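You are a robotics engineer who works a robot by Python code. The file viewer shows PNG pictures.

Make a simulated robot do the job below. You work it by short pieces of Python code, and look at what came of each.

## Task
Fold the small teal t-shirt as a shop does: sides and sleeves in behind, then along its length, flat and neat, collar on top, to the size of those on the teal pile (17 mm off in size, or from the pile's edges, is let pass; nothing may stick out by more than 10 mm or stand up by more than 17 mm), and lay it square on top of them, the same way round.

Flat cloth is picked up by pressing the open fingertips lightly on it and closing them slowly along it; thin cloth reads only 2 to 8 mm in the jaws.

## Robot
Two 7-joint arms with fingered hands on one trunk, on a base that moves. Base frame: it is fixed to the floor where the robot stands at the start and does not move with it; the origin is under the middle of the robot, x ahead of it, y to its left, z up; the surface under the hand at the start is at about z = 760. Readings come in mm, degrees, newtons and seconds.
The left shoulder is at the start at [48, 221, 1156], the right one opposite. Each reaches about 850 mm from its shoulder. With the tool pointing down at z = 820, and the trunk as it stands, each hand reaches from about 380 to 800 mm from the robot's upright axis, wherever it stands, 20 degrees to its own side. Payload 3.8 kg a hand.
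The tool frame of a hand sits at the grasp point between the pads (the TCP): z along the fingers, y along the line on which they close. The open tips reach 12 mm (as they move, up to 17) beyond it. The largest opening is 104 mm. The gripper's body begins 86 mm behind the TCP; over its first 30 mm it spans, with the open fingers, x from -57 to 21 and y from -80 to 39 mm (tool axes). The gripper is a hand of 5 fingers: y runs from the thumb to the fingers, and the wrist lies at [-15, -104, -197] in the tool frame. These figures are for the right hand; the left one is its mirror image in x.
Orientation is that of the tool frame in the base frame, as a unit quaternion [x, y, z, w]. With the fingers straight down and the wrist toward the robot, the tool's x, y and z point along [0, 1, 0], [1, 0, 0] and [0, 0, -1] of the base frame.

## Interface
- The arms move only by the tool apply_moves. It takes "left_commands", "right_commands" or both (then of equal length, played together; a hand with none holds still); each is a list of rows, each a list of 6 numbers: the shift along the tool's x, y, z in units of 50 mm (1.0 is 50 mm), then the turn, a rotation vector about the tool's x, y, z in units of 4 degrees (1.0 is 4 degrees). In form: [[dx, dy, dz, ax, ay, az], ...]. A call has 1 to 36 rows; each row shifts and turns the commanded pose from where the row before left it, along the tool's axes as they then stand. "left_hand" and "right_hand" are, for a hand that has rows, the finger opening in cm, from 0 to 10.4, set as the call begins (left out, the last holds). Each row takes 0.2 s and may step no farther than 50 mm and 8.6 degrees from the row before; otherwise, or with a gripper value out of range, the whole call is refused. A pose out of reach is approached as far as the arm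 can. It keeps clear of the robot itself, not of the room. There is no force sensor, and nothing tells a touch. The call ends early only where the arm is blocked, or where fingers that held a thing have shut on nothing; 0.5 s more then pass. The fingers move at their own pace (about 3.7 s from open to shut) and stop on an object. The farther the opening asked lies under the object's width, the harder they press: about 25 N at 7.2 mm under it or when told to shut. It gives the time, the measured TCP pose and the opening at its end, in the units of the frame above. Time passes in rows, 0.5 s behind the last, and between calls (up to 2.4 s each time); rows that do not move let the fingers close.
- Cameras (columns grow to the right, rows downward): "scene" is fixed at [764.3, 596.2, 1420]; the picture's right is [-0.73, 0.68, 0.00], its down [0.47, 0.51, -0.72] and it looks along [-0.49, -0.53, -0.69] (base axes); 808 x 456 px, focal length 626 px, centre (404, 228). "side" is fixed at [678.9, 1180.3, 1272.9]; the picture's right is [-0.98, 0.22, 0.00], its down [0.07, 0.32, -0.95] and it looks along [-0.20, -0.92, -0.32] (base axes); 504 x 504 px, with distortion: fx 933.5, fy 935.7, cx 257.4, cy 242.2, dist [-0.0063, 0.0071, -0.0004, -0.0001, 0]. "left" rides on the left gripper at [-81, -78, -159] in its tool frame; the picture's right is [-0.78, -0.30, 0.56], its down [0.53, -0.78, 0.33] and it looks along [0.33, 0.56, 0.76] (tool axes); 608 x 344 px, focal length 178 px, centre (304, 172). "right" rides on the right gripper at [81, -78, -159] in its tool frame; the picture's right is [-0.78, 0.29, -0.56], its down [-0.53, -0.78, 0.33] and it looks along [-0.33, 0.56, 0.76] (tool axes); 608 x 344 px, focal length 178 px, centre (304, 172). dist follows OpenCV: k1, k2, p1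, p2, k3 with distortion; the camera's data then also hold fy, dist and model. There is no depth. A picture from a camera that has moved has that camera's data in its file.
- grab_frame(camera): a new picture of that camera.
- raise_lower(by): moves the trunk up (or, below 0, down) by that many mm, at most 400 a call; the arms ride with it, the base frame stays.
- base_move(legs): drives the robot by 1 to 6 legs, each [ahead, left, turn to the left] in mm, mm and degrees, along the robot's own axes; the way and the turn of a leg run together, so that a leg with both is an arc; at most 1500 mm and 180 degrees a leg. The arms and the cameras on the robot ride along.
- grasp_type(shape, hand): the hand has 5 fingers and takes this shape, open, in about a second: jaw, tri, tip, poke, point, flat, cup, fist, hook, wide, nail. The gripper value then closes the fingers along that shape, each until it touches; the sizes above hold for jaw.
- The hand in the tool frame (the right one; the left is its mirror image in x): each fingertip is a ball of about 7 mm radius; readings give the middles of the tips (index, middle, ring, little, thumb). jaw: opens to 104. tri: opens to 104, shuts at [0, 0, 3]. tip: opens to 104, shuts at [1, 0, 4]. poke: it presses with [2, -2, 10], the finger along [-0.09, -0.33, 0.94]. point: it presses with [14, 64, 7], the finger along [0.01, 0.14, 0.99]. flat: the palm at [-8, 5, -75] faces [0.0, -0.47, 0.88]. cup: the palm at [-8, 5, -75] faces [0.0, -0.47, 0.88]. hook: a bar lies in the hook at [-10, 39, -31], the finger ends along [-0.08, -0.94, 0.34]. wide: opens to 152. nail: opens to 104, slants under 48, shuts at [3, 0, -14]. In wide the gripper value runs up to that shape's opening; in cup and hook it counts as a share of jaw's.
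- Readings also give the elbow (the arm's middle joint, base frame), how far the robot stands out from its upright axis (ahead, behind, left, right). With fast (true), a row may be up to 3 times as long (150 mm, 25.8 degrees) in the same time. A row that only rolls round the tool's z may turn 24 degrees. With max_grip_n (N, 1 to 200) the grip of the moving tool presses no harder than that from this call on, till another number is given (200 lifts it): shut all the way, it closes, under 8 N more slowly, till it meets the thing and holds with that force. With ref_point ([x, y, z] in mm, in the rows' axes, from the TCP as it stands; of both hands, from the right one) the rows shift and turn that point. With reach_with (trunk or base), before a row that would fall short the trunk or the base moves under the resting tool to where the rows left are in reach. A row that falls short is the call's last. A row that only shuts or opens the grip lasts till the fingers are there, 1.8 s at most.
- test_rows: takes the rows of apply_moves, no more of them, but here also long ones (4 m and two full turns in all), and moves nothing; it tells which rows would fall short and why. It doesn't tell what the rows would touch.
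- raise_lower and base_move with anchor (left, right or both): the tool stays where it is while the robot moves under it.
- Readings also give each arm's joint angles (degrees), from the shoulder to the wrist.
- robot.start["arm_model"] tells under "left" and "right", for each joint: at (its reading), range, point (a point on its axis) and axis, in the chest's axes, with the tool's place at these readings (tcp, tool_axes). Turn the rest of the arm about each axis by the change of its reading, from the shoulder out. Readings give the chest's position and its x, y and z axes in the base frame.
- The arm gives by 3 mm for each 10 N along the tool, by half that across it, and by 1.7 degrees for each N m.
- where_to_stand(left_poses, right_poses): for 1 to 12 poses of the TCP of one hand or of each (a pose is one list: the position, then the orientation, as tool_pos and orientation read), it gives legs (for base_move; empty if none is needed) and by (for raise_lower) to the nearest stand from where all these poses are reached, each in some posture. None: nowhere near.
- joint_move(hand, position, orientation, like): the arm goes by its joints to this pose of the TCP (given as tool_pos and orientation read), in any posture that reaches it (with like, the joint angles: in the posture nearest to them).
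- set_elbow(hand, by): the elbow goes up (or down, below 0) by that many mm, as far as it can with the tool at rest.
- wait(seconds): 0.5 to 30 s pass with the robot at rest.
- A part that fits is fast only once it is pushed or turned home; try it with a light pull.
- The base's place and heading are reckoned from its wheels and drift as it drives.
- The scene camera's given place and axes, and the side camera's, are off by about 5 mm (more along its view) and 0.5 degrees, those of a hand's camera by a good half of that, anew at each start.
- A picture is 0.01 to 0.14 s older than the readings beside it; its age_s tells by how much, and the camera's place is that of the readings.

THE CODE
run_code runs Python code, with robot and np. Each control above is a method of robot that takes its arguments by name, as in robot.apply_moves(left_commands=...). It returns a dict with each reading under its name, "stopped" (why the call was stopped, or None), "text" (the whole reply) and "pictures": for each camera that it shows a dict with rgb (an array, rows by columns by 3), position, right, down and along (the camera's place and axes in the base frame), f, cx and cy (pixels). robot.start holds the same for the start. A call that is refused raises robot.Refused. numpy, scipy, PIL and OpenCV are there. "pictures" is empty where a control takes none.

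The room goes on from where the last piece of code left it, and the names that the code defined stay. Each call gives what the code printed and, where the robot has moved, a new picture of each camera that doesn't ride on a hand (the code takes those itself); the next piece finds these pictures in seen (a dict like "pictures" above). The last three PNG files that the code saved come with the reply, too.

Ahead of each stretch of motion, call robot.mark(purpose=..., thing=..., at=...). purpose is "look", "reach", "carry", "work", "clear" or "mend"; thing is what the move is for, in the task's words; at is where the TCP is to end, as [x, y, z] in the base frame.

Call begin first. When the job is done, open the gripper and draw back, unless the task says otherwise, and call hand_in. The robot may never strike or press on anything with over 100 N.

Request:
begin()

```text
The code runs in /workdir/runs/start0.
t: 0.0
left_tool_pos: [386.2, 417.6, 980.8]
left_orientation: [0.707, 0.707, -0.004, -0.001]
left_gripper_width: 103.6
left_shape: jaw
left_fingertips: [[-6.5, 58.0, 2.9], [10.4, 58.0, 3.6], [27.8, 60.4, 0.3], [43.1, 57.5, -18.9], [-0.2, -58.9, 1.3]]
left_joint angles: [-3.1, 45.3, 40.9, 129.9, 58.7, -97.0, 6.1]
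left_elbow: [33.9, 441.9, 963.0]
right_tool_pos: [430.7, 30.0, 1043.2]
right_orientation: [0.709, 0.705, -0.001, 0.002]
right_gripper_width: 103.6
right_shape: jaw
right_fingertips: [[5.4, 57.8, 3.6], [-10.4, 59.5, 4.3], [-28.6, 59.2, -0.1], [-43.8, 57.3, -19.0], [0.2, -58.0, 2.1]]
right_joint angles: [105.2, 23.4, -81.9, 117.1, -116.1, 98.5, -90.0]
right_elbow: [324.0, -310.0, 1197.0]
trunk travel left (down, up): [-233.0, 223.0]
robot x, y, heading: [-1.3, 3.4, 0.2]
stands out: [510.0, 320.0, 510.0, 360.0]
chest position: [8.4, 0.1, 1160.8]
chest axes: [[0.9913, 0.0, -0.1315], [0.0, 1.0, -0.0001], [0.1315, 0.0001, 0.9913]]
at 0 s; pictures: scene, side
```

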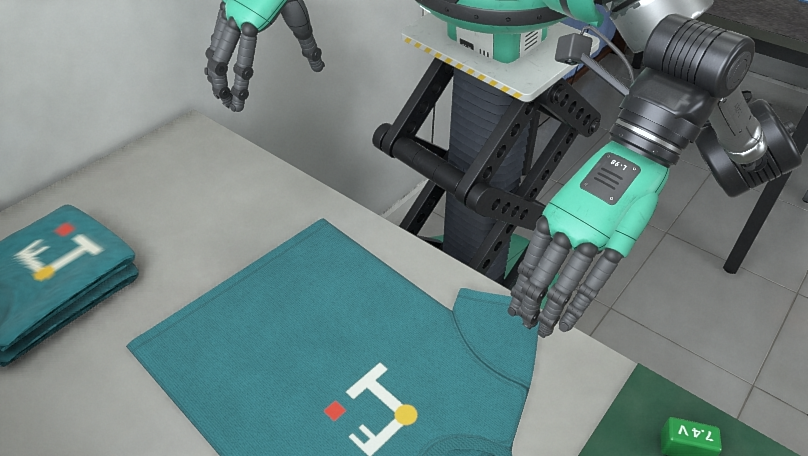

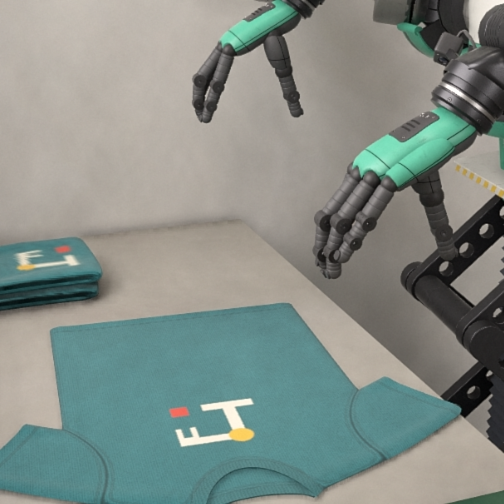

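```python
from PIL import Image
import cv2
print(robot.start.keys())
P={}
for c in ['scene','side','left','right']:
    r=robot.grab_frame(camera=c)
    p=r['pictures'][c]; P[c]=p
    print(c,{k:(v if k!='rgb' else v.shape) for k,v in p.items()})
    im=Image.fromarray(p['rgb']); 
    if c!='side': im.resize((im.width*2,im.height*2),Image.LANCZOS).save(c+'0.png')
print(robot.start['arm_model'])
```

```text
dict_keys(['stopped', 'text', 't', 'left_tool_pos', 'left_orientation', 'left_gripper_width', 'left_shape', 'left_fingertips', 'left_joint angles', 'left_elbow', 'right_tool_pos', 'right_orientation', 'right_gripper_width', 'right_shape', 'right_fingertips', 'right_joint angles', 'right_elbow', 'trunk travel left (down, up)', 'robot x, y, heading', 'stands out', 'chest position', 'chest axes', 'pictures', 'arm_model'])
scene {'position': array([ 764.3,  596.2, 1420. ]), 'right': array([-0.7294,  0.6841,  0.    ]), 'down': array([ 0.4736,  0.505 , -0.7216]), 'along': array([-0.4936, -0.5263, -0.6923]), 'f': 626.4, 'cx': 404.0, 'cy': 228.0, 'age_s': 0.075, 'rgb': (456, 808, 3)}
side {'position': array([ 678.9, 1180.3, 1272.9]), 'right': array([-0.9765,  0.2155,  0.    ]), 'down': array([ 0.0698,  0.3161, -0.9461]), 'along': array([-0.2039, -0.9239, -0.3237]), 'f': 933.5, 'cx': 257.4, 'cy': 242.2, 'fy': 935.7, 'dist': array([-0.0063,  0.0071, -0.0004, -0.0001,  0.    ]), 'model': 'radial', 'age_s': 0.086, 'rgb': (504, 504, 3)}
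left {'position': array([ 310.1,  338.2, 1140.9]), 'right': array([-0.301 , -0.7785, -0.5508]), 'down': array([-0.7804,  0.5329, -0.3269]), 'along': array([ 0.548 ,  0.3314, -0.7679]), 'f': 177.8, 'cx': 304.0, 'cy': 172.0, 'age_s': 0.051, 'rgb': (344, 608, 3)}
right {'position': array([ 352. ,  112.7, 1202.3]), 'right': array([ 0.2919, -0.7767,  0.5582]), 'down': array([-0.7797, -0.5312, -0.3315]), 'along': array([ 0.5539, -0.3385, -0.7606]), 'f': 177.8, 'cx': 304.0, 'cy': 172.0, 'age_s': 0.03, 'rgb': (344, 608, 3)}
{'left': {'at': [-3.09, 45.33, 40.9, 129.86, 58.69, -97.03, 6.14], 'range': [[-66.0, 170.0], [-23.0, 147.0], [-147.0, 147.0], [2.0, 144.0], [-164.0, 164.0], [-115.0, 115.0], [-172.0, 172.0]], 'point': [[39.7, 152.0, 0.2], [39.7, 221.0, 0.3], [36.4, 283.3, -61.2], [51.8, 442.3, -192.2], [131.0, 456.4, -118.7], [269.9, 433.5, 54.3], [308.2, 433.3, 14.9]], 'axis': [[0.0, -1.0, -0.0001], [0.9986, 0.0, -0.0537], [0.0378, -0.7112, 0.702], [0.625, -0.5313, -0.5719], [-0.6227, 0.1025, -0.7757], [-0.0774, -0.9946, -0.0693], [-0.6965, 0.0042, 0.7176]], 'slides': [False, False, False, False, False, False, False], 'tcp': [398.1, 417.5, -128.3], 'tool_axes': [[0.0006, 1.0, -0.0053], [0.9922, 0.0001, 0.1244], [0.1244, -0.0053, -0.9922]]}, 'right': {'at': [105.19, 23.41, -81.93, 117.12, -116.07, 98.55, -89.97], 'range': [[-66.0, 170.0], [-23.0, 147.0], [-147.0, 147.0], [2.0, 144.0], [-164.0, 164.0], [-115.0, 115.0], [-172.0, 172.0]], 'point': [[39.7, -152.2, 0.2], [39.7, -221.2, 0.2], [117.3, -256.0, 21.3], [308.5, -310.4, 77.5], [326.1, -204.7, 97.9], [304.1, 16.0, 120.8], [342.8, 15.7, 81.7]], 'axis': [[0.0, -1.0, -0.0001], [0.2622, 0.0001, -0.965], [0.8856, -0.3974, 0.2406], [-0.3134, -0.129, 0.9408], [-0.0986, 0.9898, 0.1029], [-0.7106, 0.0023, -0.7036], [0.7036, -0.0063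, -0.7106]], 'slides': [False, False, False, False, False, False, False], 'tcp': [434.2, 29.7, -60.7], 'tool_axes': [[0.0065, 1.0, -0.0025], [0.9909, -0.0061, 0.1342], [0.1342, -0.0033, -0.9909]]}}
at 0 s; pictures: scene0.png, left0.png, right0.png
```

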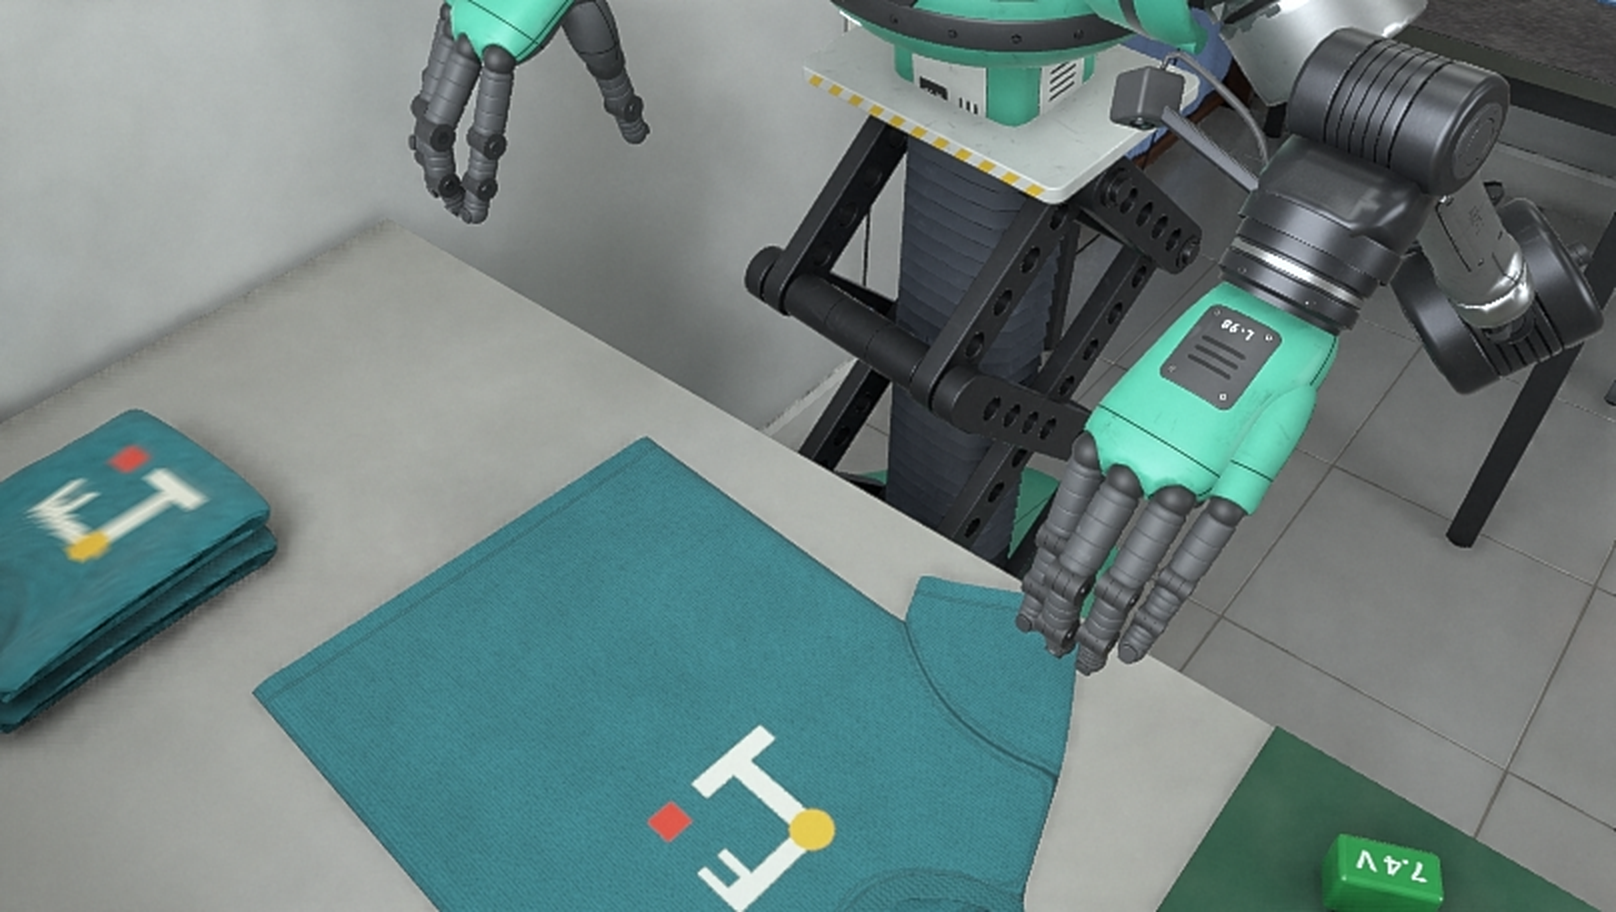

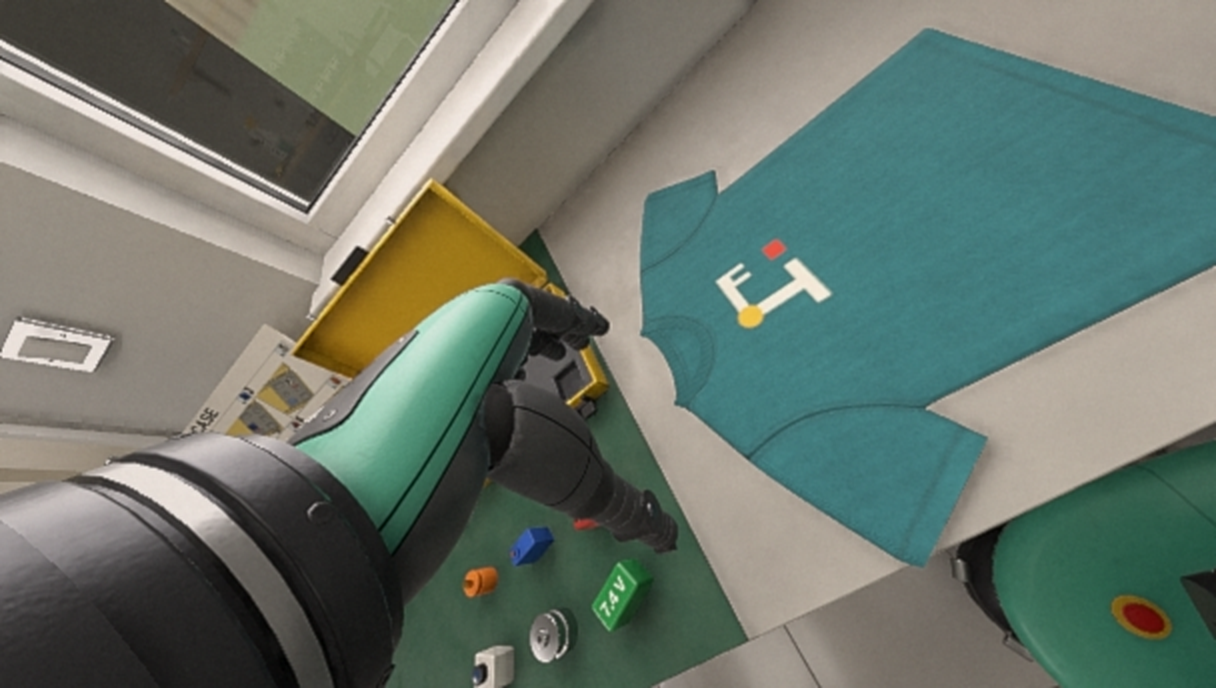

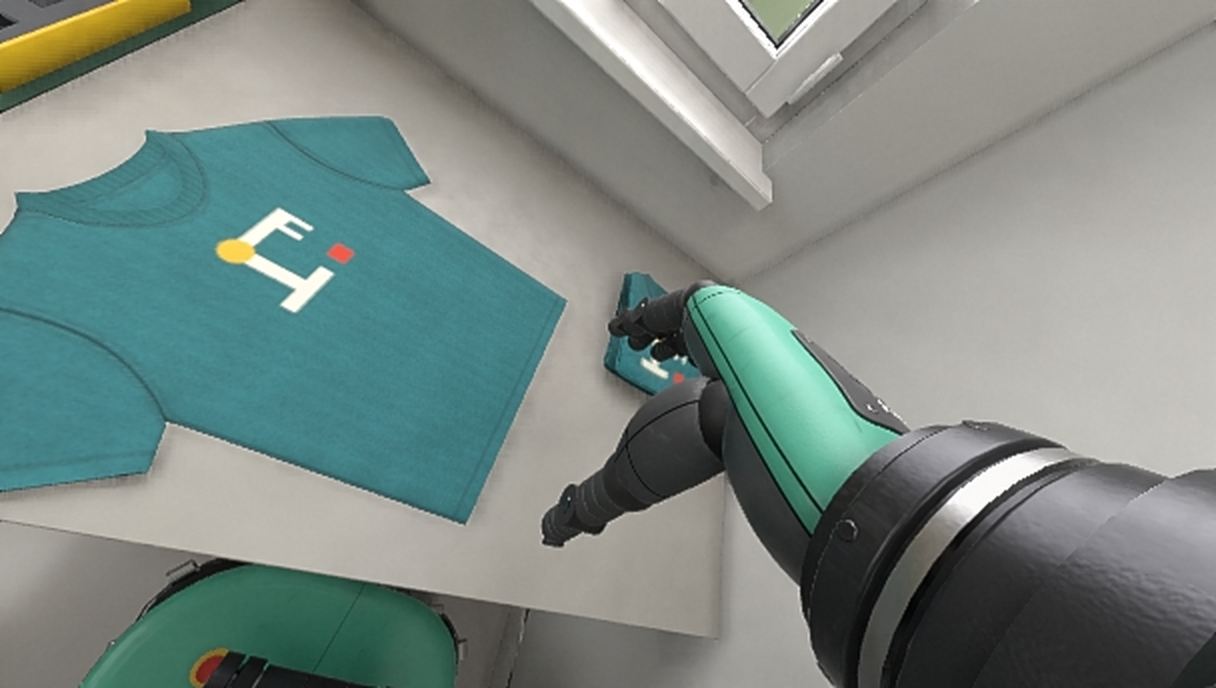

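```python
from scipy.spatial.transform import Rotation as R
from PIL import ImageDraw
def proj(p,X):
    X=np.asarray(X,float); d=X-p['position']
    z=d@p['along']; x=(d@p['right'])/z; y=(d@p['down'])/z
    if 'dist' in p and p['dist'] is not None:
        k1,k2,p1,p2,k3=p['dist']; r2=x*x+y*y; s=1+k1*r2+k2*r2*r2+k3*r2**3
        x,y=x*s+2*p1*x*y+p2*(r2+2*x*x), y*s+p1*(r2+2*y*y)+2*p2*x*y
    u=p['cx']+p['f']*x; v=p['cy']+p.get('fy',p['f'])*y
    u=np.where(z>0,u,-1e4)
    return np.stack([u,v],-1)
def ray(p,u,v):
    d=p['along']+p['right']*(u-p['cx'])/p['f']+p['down']*(v-p['cy'])/p.get('fy',p['f'])
    return d/np.linalg.norm(d)
def back(p,u,v,z=760):
    d=ray(p,u,v); return p['position']+d*(z-p['position'][2])/d[2]
def tri(obs):
    A=np.zeros((3,3));b=np.zeros(3)
    for p,u,v in obs:
        d=ray(p,u,v);M=np.eye(3)-np.outer(d,d);A+=M;b+=M@p['position']
    X=np.linalg.solve(A,b)
    return X,[np.round(proj(p,X)-[u,v],1) for p,u,v in obs]
def ortho(p,z=760,xr=(200,950),yr=(-500,600),s=1.0,grid=50):
    # picture up = +x, picture left = +y
    xs=np.arange(xr[1],xr[0],-1/s); ys=np.arange(yr[1],yr[0],-1/s)
    Y,X=np.meshgrid(ys,xs); uv=proj(p,np.stack([X,Y,np.full_like(X,z)],-1)).astype(np.float32)
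    im=cv2.remap(p['rgb'],uv[...,0]-0.5,uv[...,1]-0.5,cv2.INTER_CUBIC)
    im=Image.fromarray(im); 
    if grid:
        d=ImageDraw.Draw(im,'RGBA')
        for x in range(int(np.ceil(xr[0]/grid)*grid),xr[1],grid):
            r=(xr[1]-x)*s; d.line([0,r,im.width,r],fill=(255,255,0,70)); d.text((2,r),str(x),fill=(255,0,0,255))
        for y in range(int(np.ceil(yr[0]/grid)*grid),yr[1],grid):
            c=(yr[1]-y)*s; d.line([c,0,c,im.height],fill=(255,255,0,70)); d.text((c+2,2),str(y),fill=(255,0,0,255))
    return im
ortho(P['scene'],s=1.3).save('a.png');ortho(P['side'],s=1.3).save('b.png');ortho(P['right'],s=1.3).save('c.png')
```

```text
at 0 s; pictures: a.png, b.png, c.png
```

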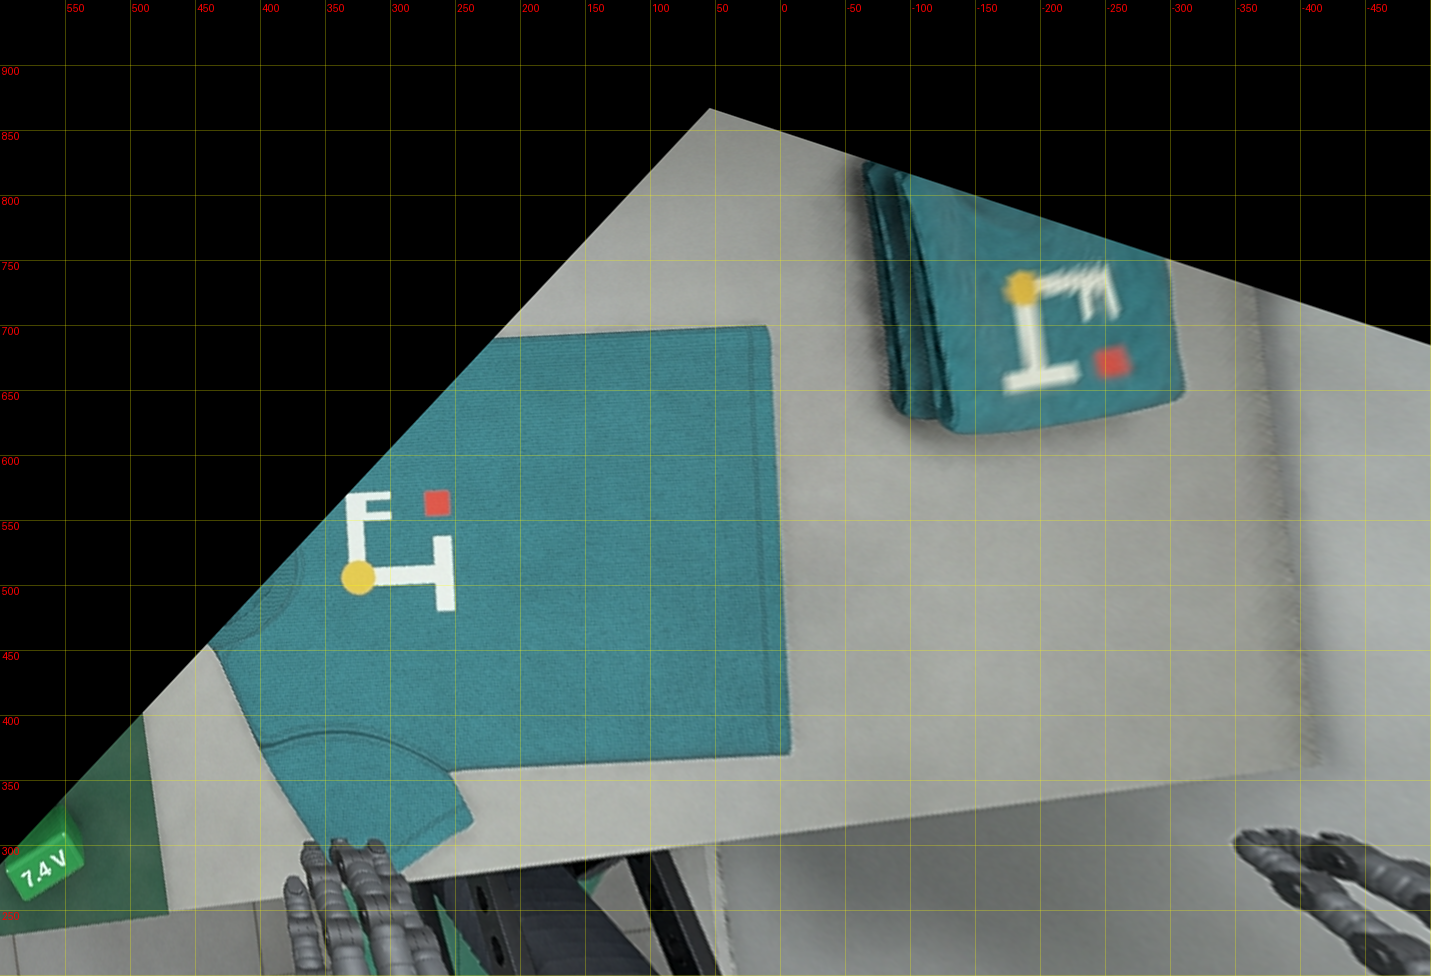

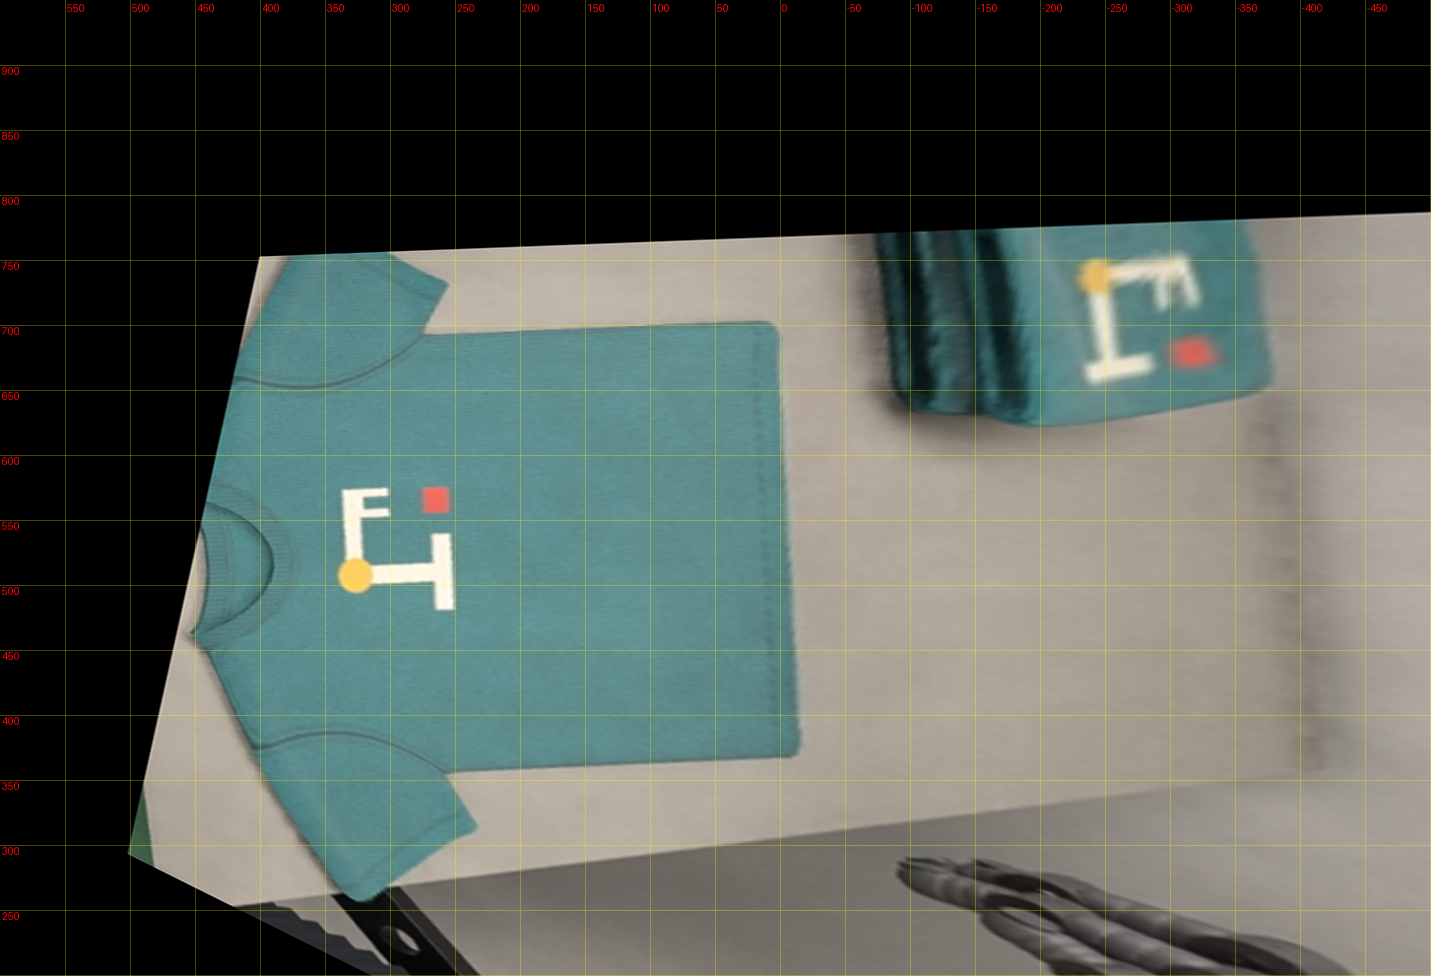

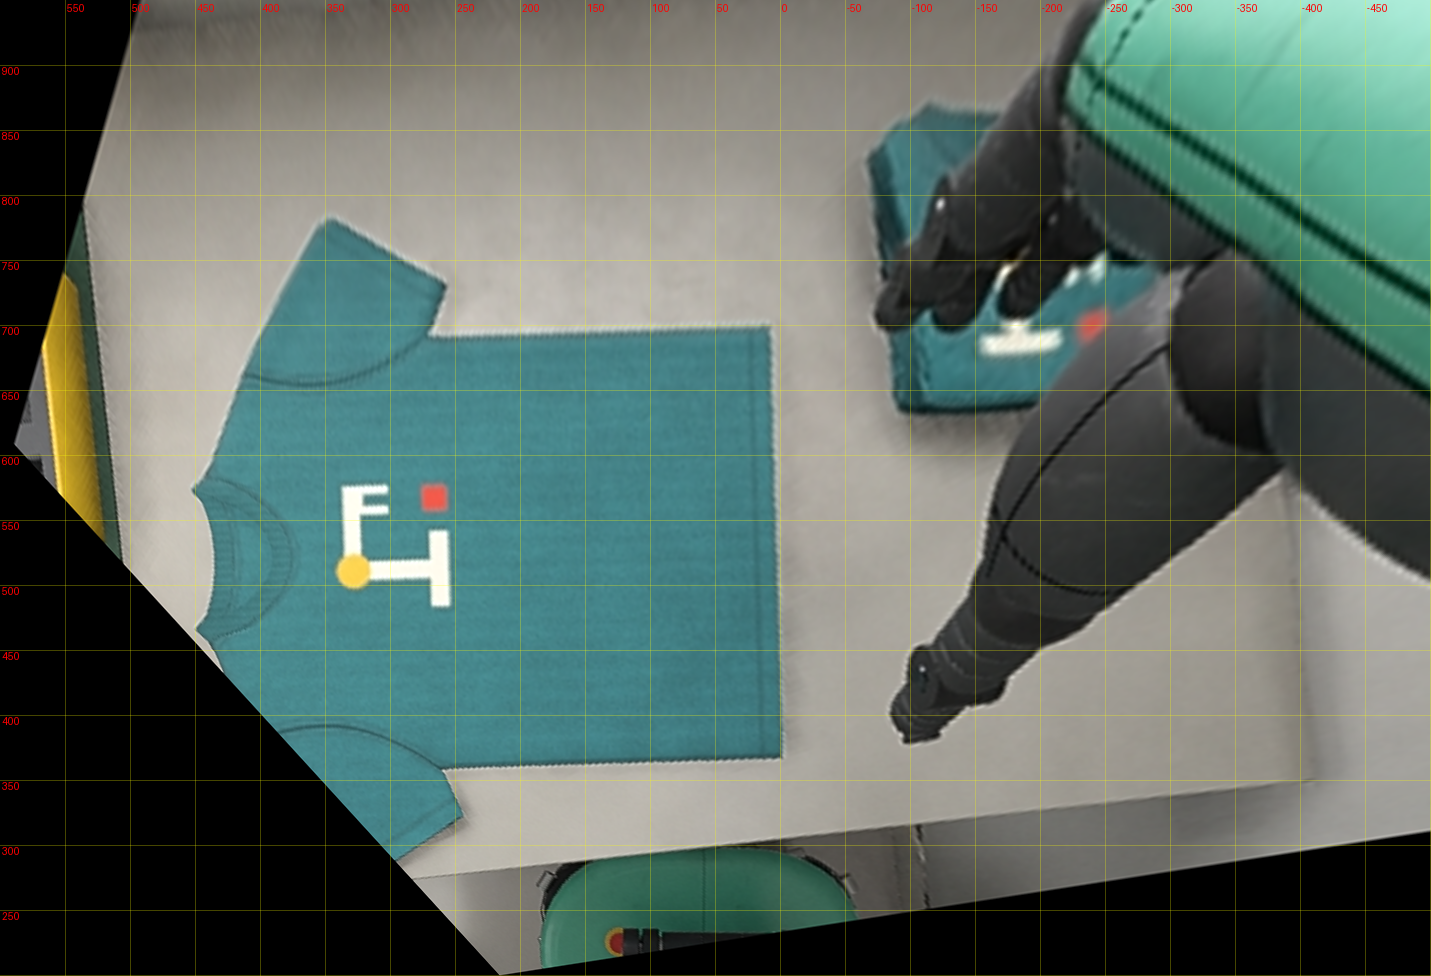

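```python
ortho(P['left'],s=1.0,xr=(100,1200),yr=(-500,900)).save('a.png')
def crop(p,box,k):
    im=Image.fromarray(p['rgb']).crop(box); return im.resize((im.width*k,im.height*k),Image.BICUBIC)
crop(P['scene'],(0,190,170,380),6).save('b.png');crop(P['side'],(0,220,130,330),8).save('c.png')
```

```text
at 0 s; pictures: a.png, b.png, c.png
```

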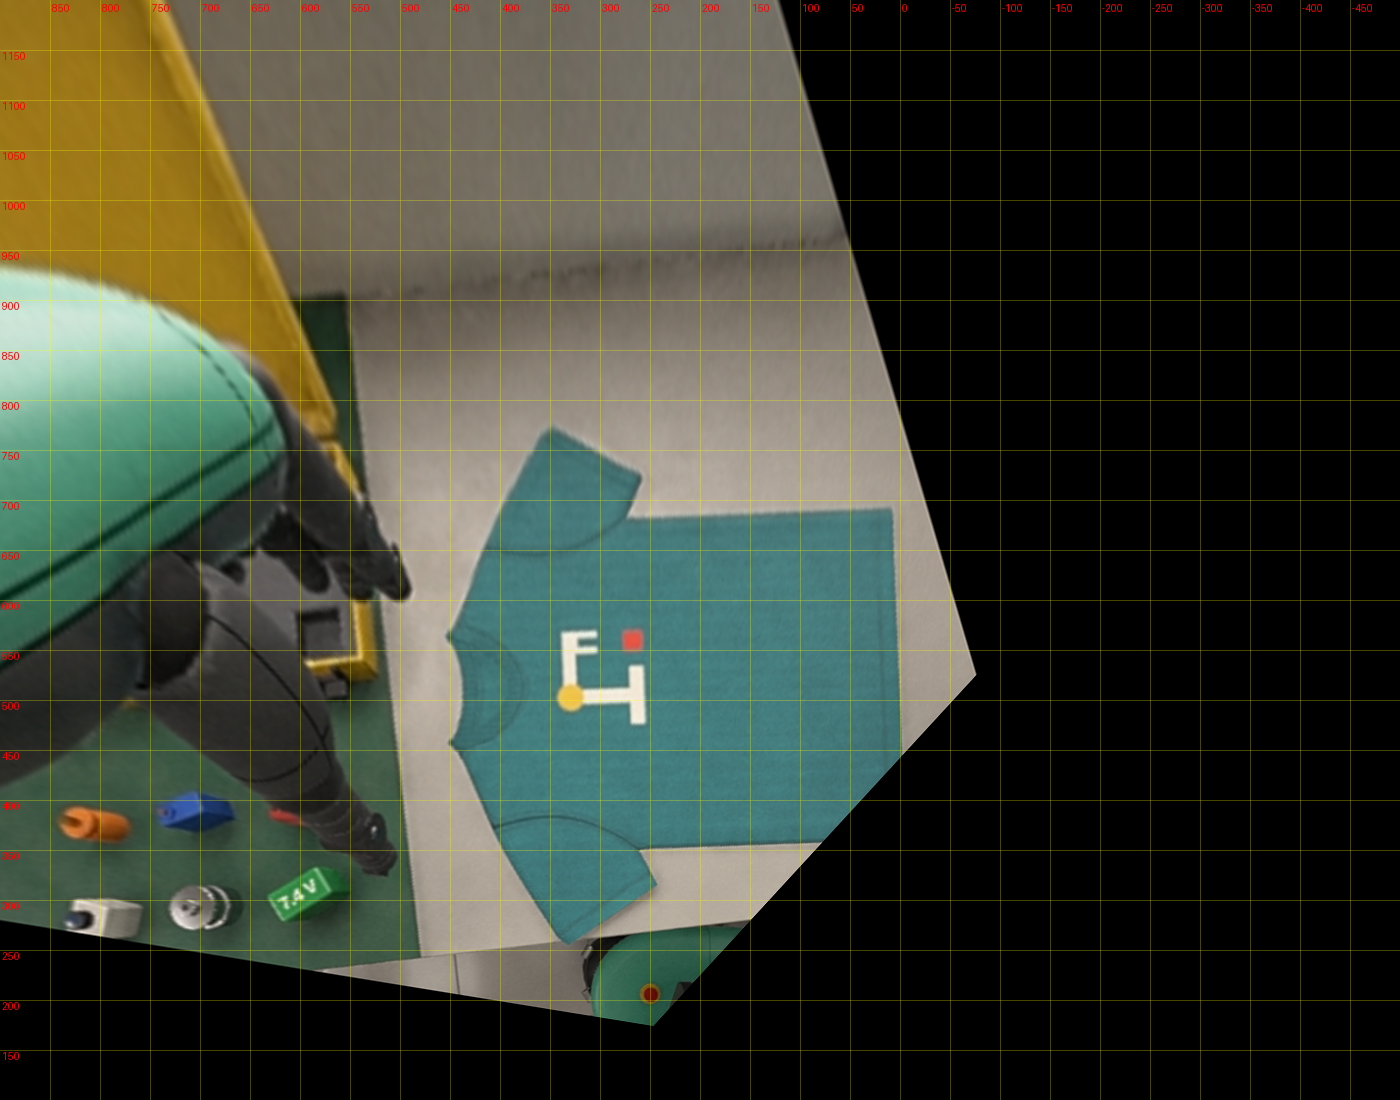

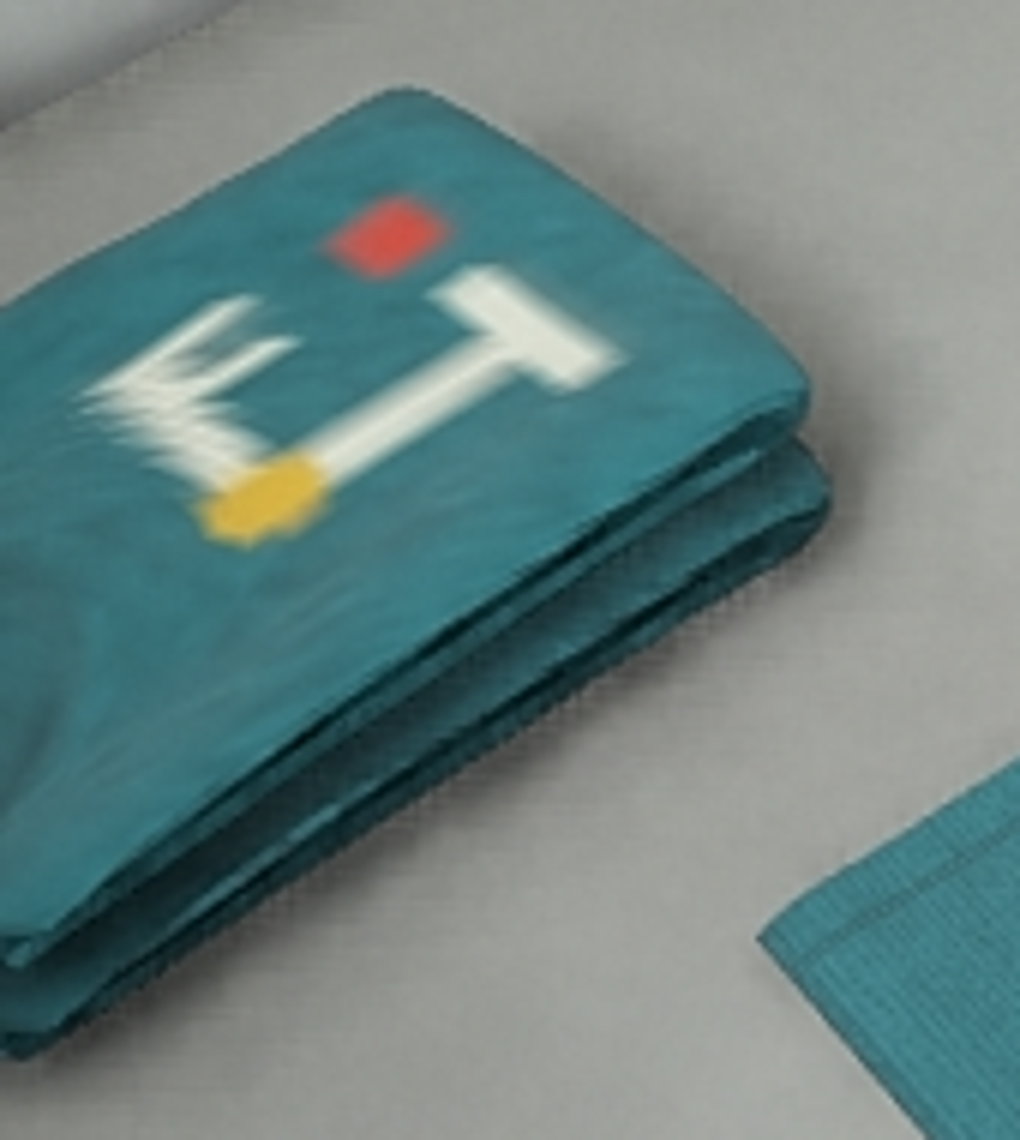

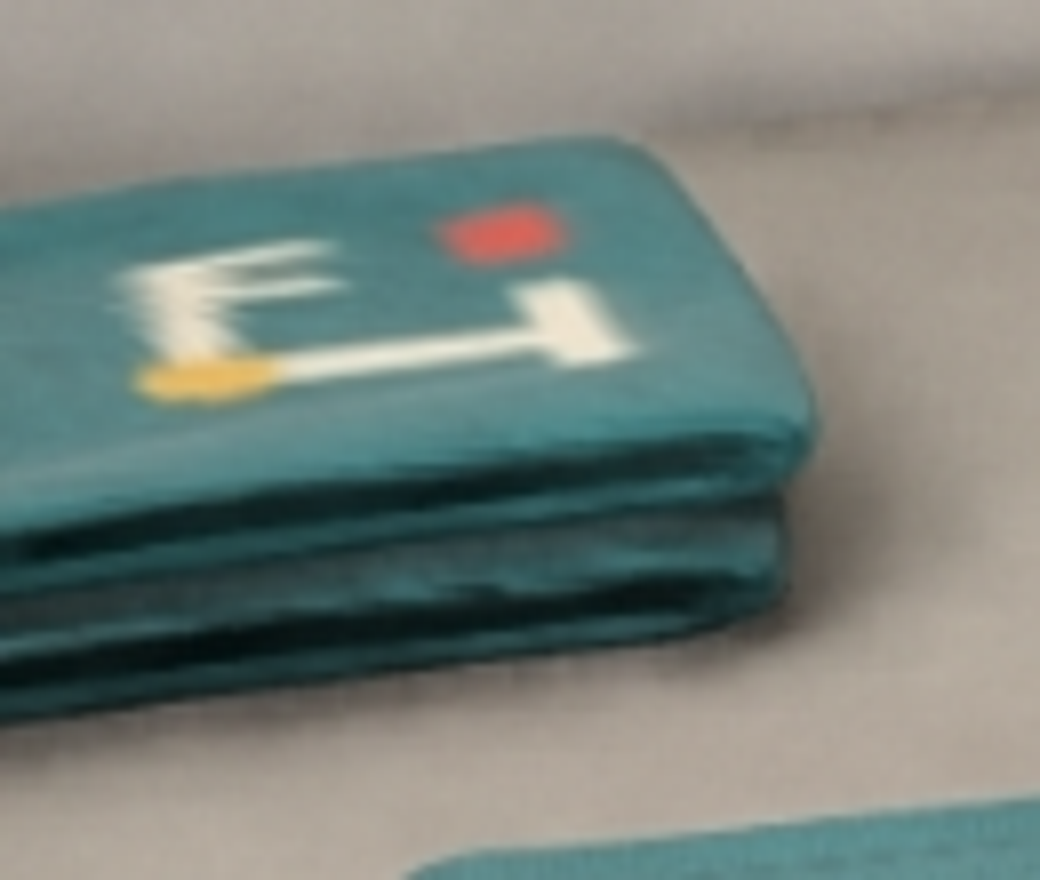

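```python
def blob(p,kind,box):
    a=p['rgb'].astype(float); r,g,b=a[...,0],a[...,1],a[...,2]
    m={'red':(r-g>40)&(r-b>40)&(g<130)&(abs(g-b)<35),'yel':(r-b>70)&(g-b>50)}[kind]
    mm=np.zeros_like(m); mm[box[1]:box[3],box[0]:box[2]]=1; m&=mm
    v,u=np.nonzero(m); return u.mean()+.5,v.mean()+.5
bx={'scene':(300,350,450,456),'side':(150,380,280,460),'left':(350,100,430,180),'right':(100,90,190,170)}
for k in ['red','yel']:
    obs=[(P[c],*blob(P[c],k,bx[c])) for c in bx]
    print(k,tri(obs)); print([np.round(back(*o),1) for o in obs])
bx2={'scene':(0,200,130,300),'side':(0,230,100,290)}
for k in ['red','yel']:
    obs=[(P[c],*blob(P[c],k,bx2[c])) for c in bx2]
    if k=='red': obs.append((P['right'],*blob(P['right'],k,(325,175,350,200))))
    print(k,tri(obs))
ortho(P['scene'],z=800,s=3,xr=(580,900),yr=(-340,-20),grid=20).save('a.png')
ortho(P['side'],z=800,s=3,xr=(580,900),yr=(-340,-20),grid=20).save('b.png')
ortho(P['right'],z=800,s=3,xr=(580,900),yr=(-340,-20),grid=20).save('c.png')
```

```text
red (array([564.22423818, 265.63993268, 759.83917372]), [array([0.3, 1.4]), array([1.1, 0. ]), array([-0.3, -1.7]), array([-0.7,  1. ])])
[array([563.4, 264.1, 760. ]), array([565.4, 265.4, 760. ]), array([559.6, 267.5, 760. ]), array([567.3, 266.1, 760. ])]
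yel (array([507.35831244, 327.09265603, 760.6805343 ]), [array([0.9, 1.7]), array([ 0.7, -0.4]), array([-0.2, -1.9]), array([-1.2,  1.3])])
[array([506.4, 324.5, 760. ]), array([508. , 326.3, 760. ]), array([503.3, 329. , 760. ]), array([511., 328., 760.])]
red (array([ 676.49367139, -215.39674975,  792.3494999 ]), [array([-0.8, -0.6]), array([1.5, 1.5]), array([ 0.4, -0.5])])
yel (array([ 731.2275698 , -142.50887504,  796.84588853]), [array([-0.9,  0.7]), array([ 0.9, -0.3])])
at 0 s; pictures: a.png, b.png, c.png
```

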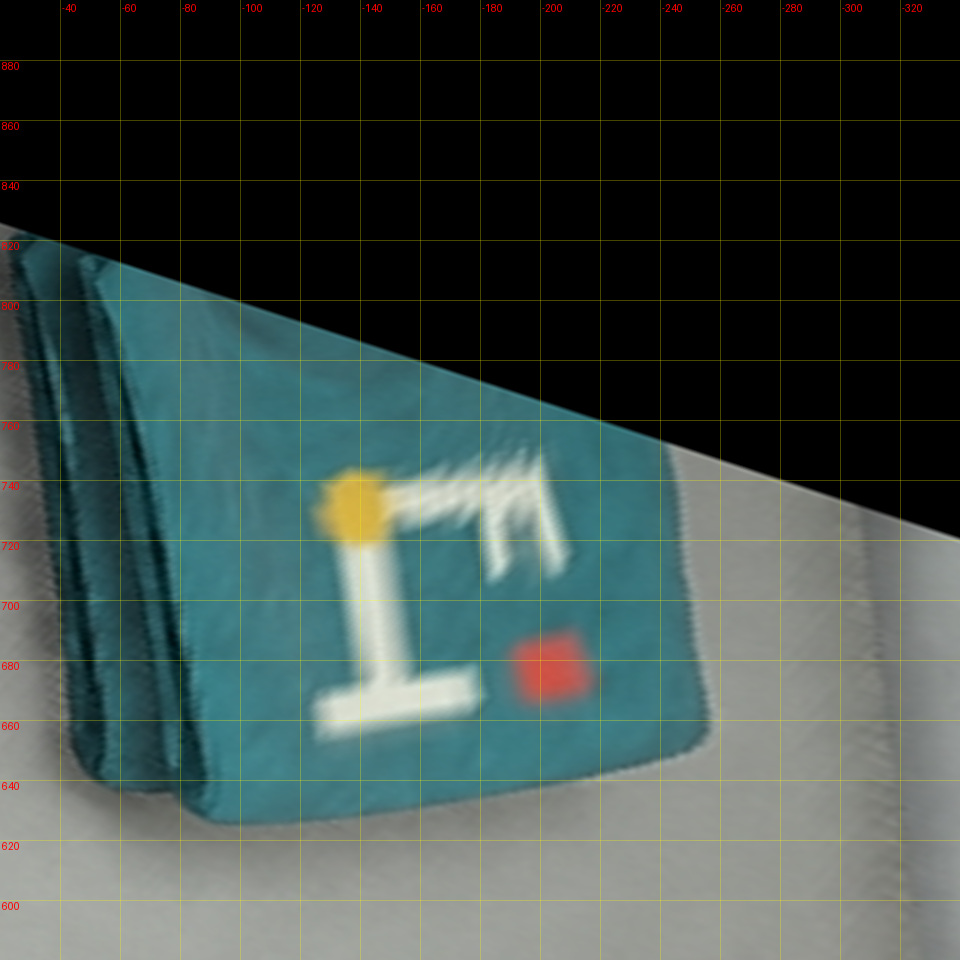

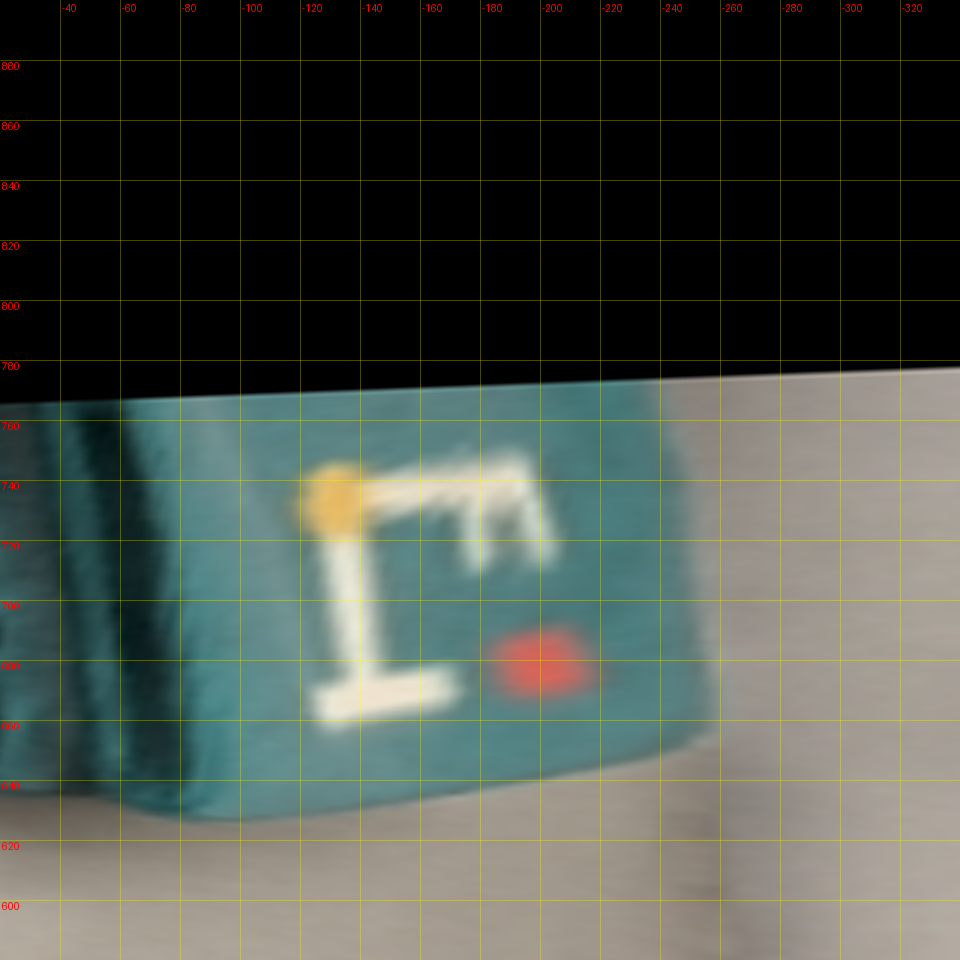

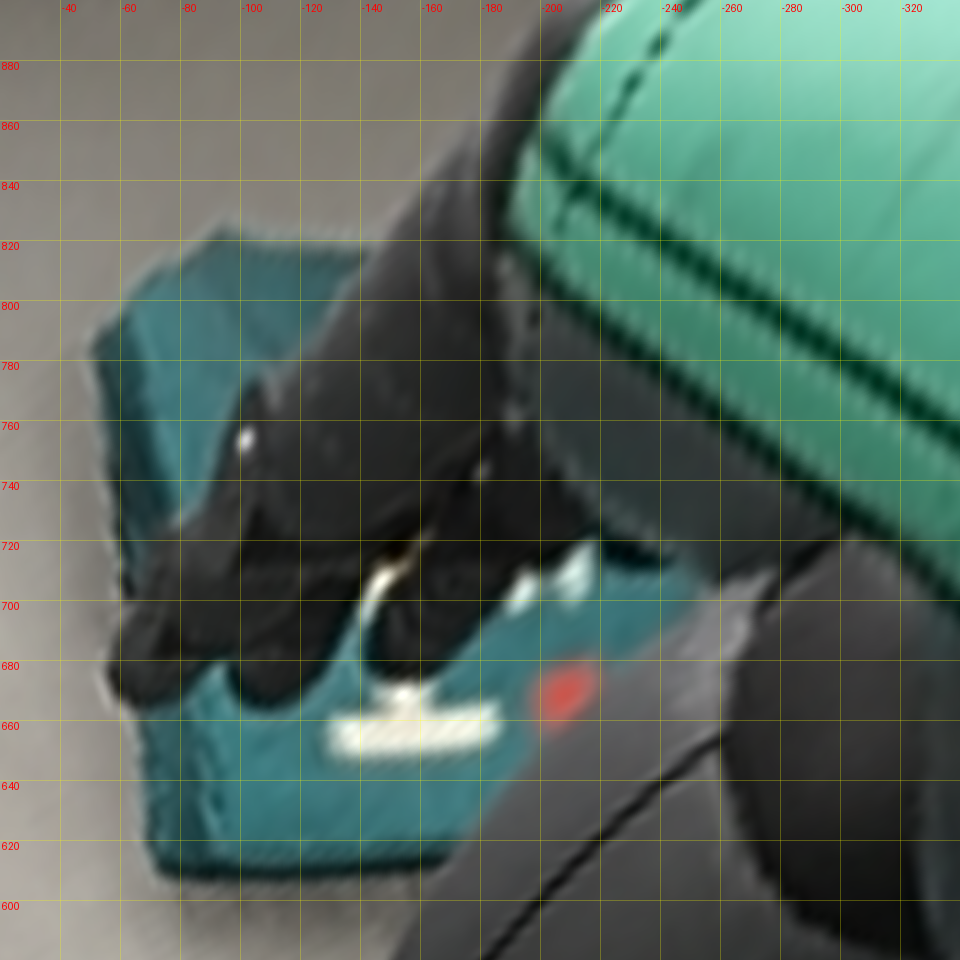

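```python
from scipy.spatial.transform import Slerp
R0=R.from_matrix(np.array([[0,1,0],[1,0,0],[0,0,-1.]]).T)
def ori(yaw=0,pitch=0,roll=0):
    # yaw about base z; pitch>0: fingers point forward (along the hand's heading); roll about heading
    return R.from_euler('z',yaw,degrees=True)*R.from_euler('x',roll,degrees=True)*R.from_euler('y',-pitch,degrees=True)*R0
S=robot.start
CMD={h:(np.array(S[h+'_tool_pos'],float),R.from_quat(S[h+'_orientation'])) for h in ['left','right']}
def to_rows(start,poses):
    p,r=start; rows=[]
    for q,s in poses:
        d=r.inv().apply(np.asarray(q,float)-p)/50; a=np.degrees((r.inv()*s).as_rotvec())/4
        rows.append([float(v) for v in np.r_[d,a]]); p,r=np.asarray(q,float),s
    return rows
def ease(n,a=0.25):
    t=np.linspace(0,1,2001); v=np.minimum(1,np.minimum(t,1-t)/a); v=np.sin(v*np.pi/2)
    s=np.cumsum(v); s/=s[-1]; return np.interp(np.arange(1,n+1)/n,t,s)
from scipy.interpolate import PchipInterpolator
def spline(start,ways,n,u=None,a=0.25):
    W=[start]+list(ways); Pn=np.array([w[0] for w in W],float); Rn=R.concatenate([w[1] for w in W])
    if u is None:
        d=np.linalg.norm(np.diff(Pn,axis=0),axis=1)+np.degrees((Rn[:-1].inv()*Rn[1:]).magnitude())*2+1e-6
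        u=np.r_[0,np.cumsum(d)]
    u=np.array(u,float)/u[-1]; s=np.clip(ease(n,a),0,1)
    f=PchipInterpolator(u,Pn); sl=Slerp(u,Rn)
    return [(f(x),sl(x)) for x in s]
LAST={}
def show(r):
    for h in ['left','right']:
        p=np.array(r[h+'_tool_pos']); q=R.from_quat(r[h+'_orientation'])
        print(h,p,'err',np.round(p-CMD[h][0],1),'rot',np.round(np.degrees((q*CMD[h][1].inv()).as_rotvec()),1),'w',r[h+'_gripper_width'],'j',r[h+'_joint angles'],'elb',r[h+'_elbow'])
    print('t',r['t'],'stopped',r['stopped'],'chest',r['chest position'],'base',r['robot x, y, heading'])
def go(L=None,Rr=None,lh=None,rh=None,quiet=False,**kw):
    a=dict(kw)
    if L is not None: a['left_commands']=to_rows(CMD['left'],L)
    if Rr is not None: a['right_commands']=to_rows(CMD['right'],Rr)
    if lh is not None: a['left_hand']=lh
    if rh is not None: a['right_hand']=rh
    r=robot.apply_moves(**a)
    if L is not None: CMD['left']=(np.array(L[-1][0],float),L[-1][1])
    if Rr is not None: CMD['right']=(np.array(Rr[-1][0],float),Rr[-1][1])
    LAST.clear(); LAST.update(r)
    if not quiet: show(r)
    if r['stopped']: print(r['text'])
    return r
def test(L=None,Rr=None):
    a={}
    if L is not None: a['left_commands']=to_rows(CMD['left'],L)
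    if Rr is not None: a['right_commands']=to_rows(CMD['right'],Rr)
    r=robot.test_rows(**a); print(r['text']); return r
def snap(cams=('scene','side','left','right')):
    return {c:robot.grab_frame(camera=c)['pictures'][c] for c in cams}
o=ori(2.2)
xl=[(429,404,830),(429,404,772),(420,404,950),(340,404,1135),(500,404,1000),(720,404,775),(370,404,790)]
xr=[(444,20,830),(444,20,772),(430,20,950),(345,20,1135),(505,20,1000),(725,20,775),(375,20,790)]
r=test([(np.array(p),o) for p in xl],[(np.array(p),o) for p in xr])
print(r.keys())
# window sill corner
print(back(P['right'],772/2,203/2,1000),back(P['right'],765/2,145/2,1000))
```

```text
left hand would fall short: row 6 (row 6: the arm is stretched; short by 5.0 mm and 0.0 degrees; another posture of the arm reaches the last pose; with reach_with the robot looks for a place from which the rows are in reach)
right hand would fall short: row 6 (row 6: the arm is stretched; short by 23.0 mm and 0.0 degrees; another posture of the arm reaches the last pose; with reach_with the robot looks for a place from which the rows are in reach)
left fingertips at the last pose, as now bent (base frame): [[428.0, 400.0, 787.0], [428.0, 417.0, 786.0], [429.0, 434.0, 790.0], [425.0, 449.0, 809.0], [311.0, 402.0, 788.0]]
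right fingertips at the last pose, as now bent (base frame): [[433.0, 28.0, 787.0], [435.0, 11.0, 786.0], [435.0, -6.0, 790.0], [434.0, -21.0, 809.0], [317.0, 18.0, 788.0]]
dict_keys(['stopped', 'text', 'left hand would fall short', 'right hand would fall short', 'left fingertips at the last pose, as now bent (base frame)', 'right fingertips at the last pose, as now bent (base frame)', 'pictures'])
[ 894.9683132 -151.8391585 1000.       ] [1040.89270874 -123.77193494 1000.        ]
at 0 s; pictures: scene, side
```

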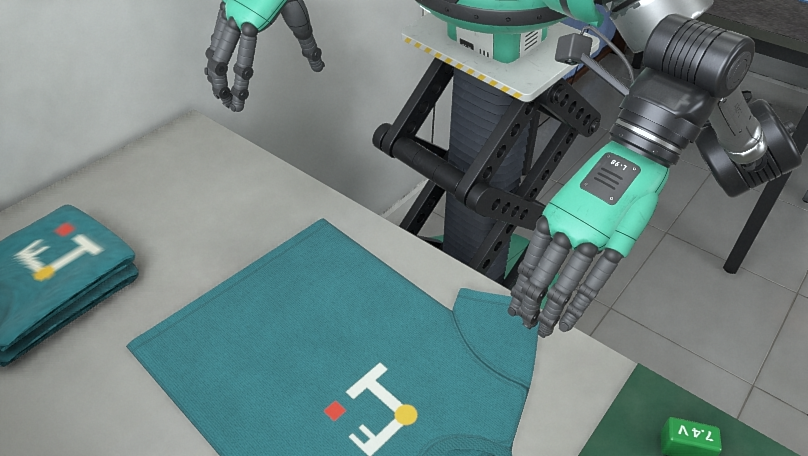

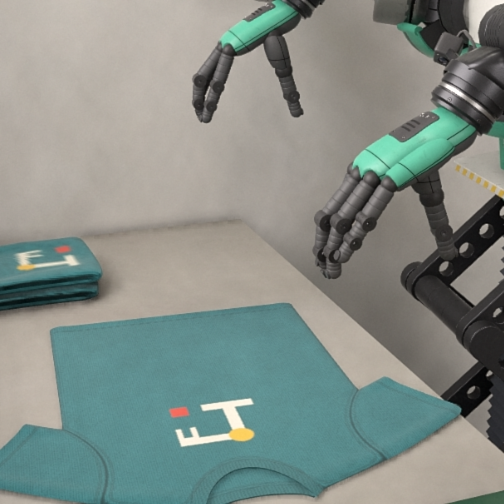

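```python
robot.mark(purpose='reach',thing='small teal t-shirt, shoulder and hem on the near fold line',at=[429,404,776])
L=spline(CMD['left'],[(np.array([425,406,880.]),o),(np.array([429,404,805.]),o)],12)
Rr=spline(CMD['right'],[(np.array([442,22,900.]),o),(np.array([444,20,805.]),o)],12)
r=go(L,Rr,4.0,4.0)
print(r['left_fingertips'],r['right_fingertips'])
Q=snap()
for c in ['left','right']:
    Image.fromarray(Q[c]['rgb']).resize((1216,688),Image.LANCZOS).save(c+'.png')
a=ortho(Q['left'],s=2.5,xr=(300,620),yr=(220,520),grid=20);b=ortho(Q['right'],s=2.5,xr=(300,620),yr=(-60,300),grid=20)
def cat(ims,name):
    W=sum(i.width for i in ims);H=max(i.height for i in ims);c=Image.new('RGB',(W,H));x=0
    for i in ims: c.paste(i,(x,0));x+=i.width
    c.save(name)
cat([a,b],'a.png')
```

```text
left [429.1 403.7 804.4] err [ 0.1 -0.3 -0.6] rot [-0.1  0.1  0.1] w 39.5 j [-10.1, 35.5, 21.3, 118.1, 39.1, -70.3, 3.2] elb [3.9, 400.1, 927.1]
right [444.2  20.  804.7] err [ 0.2  0.  -0.3] rot [-0.3 -0.2 -0.3] w 39.2 j [85.7, 24.0, -105.2, 111.7, -146.0, 78.7, -81.9] elb [319.1, -314.0, 1091.1]
t 2.8 stopped None chest [8.4, 0.1, 1160.8] base [-1.3, 3.4, 0.2]
[[-6.3, 26.2, 4.2], [11.1, 27.2, 3.1], [26.7, 28.4, 0.3], [43.1, 30.1, -12.4], [0.4, -27.3, 3.6]] [[6.2, 26.9, 4.2], [-11.4, 26.5, 3.5], [-27.8, 28.3, 0.3], [-42.8, 30.6, -12.0], [0.0, -28.0, 3.4]]
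at 3 s; pictures: scene, side, left.png, right.png, a.png
```

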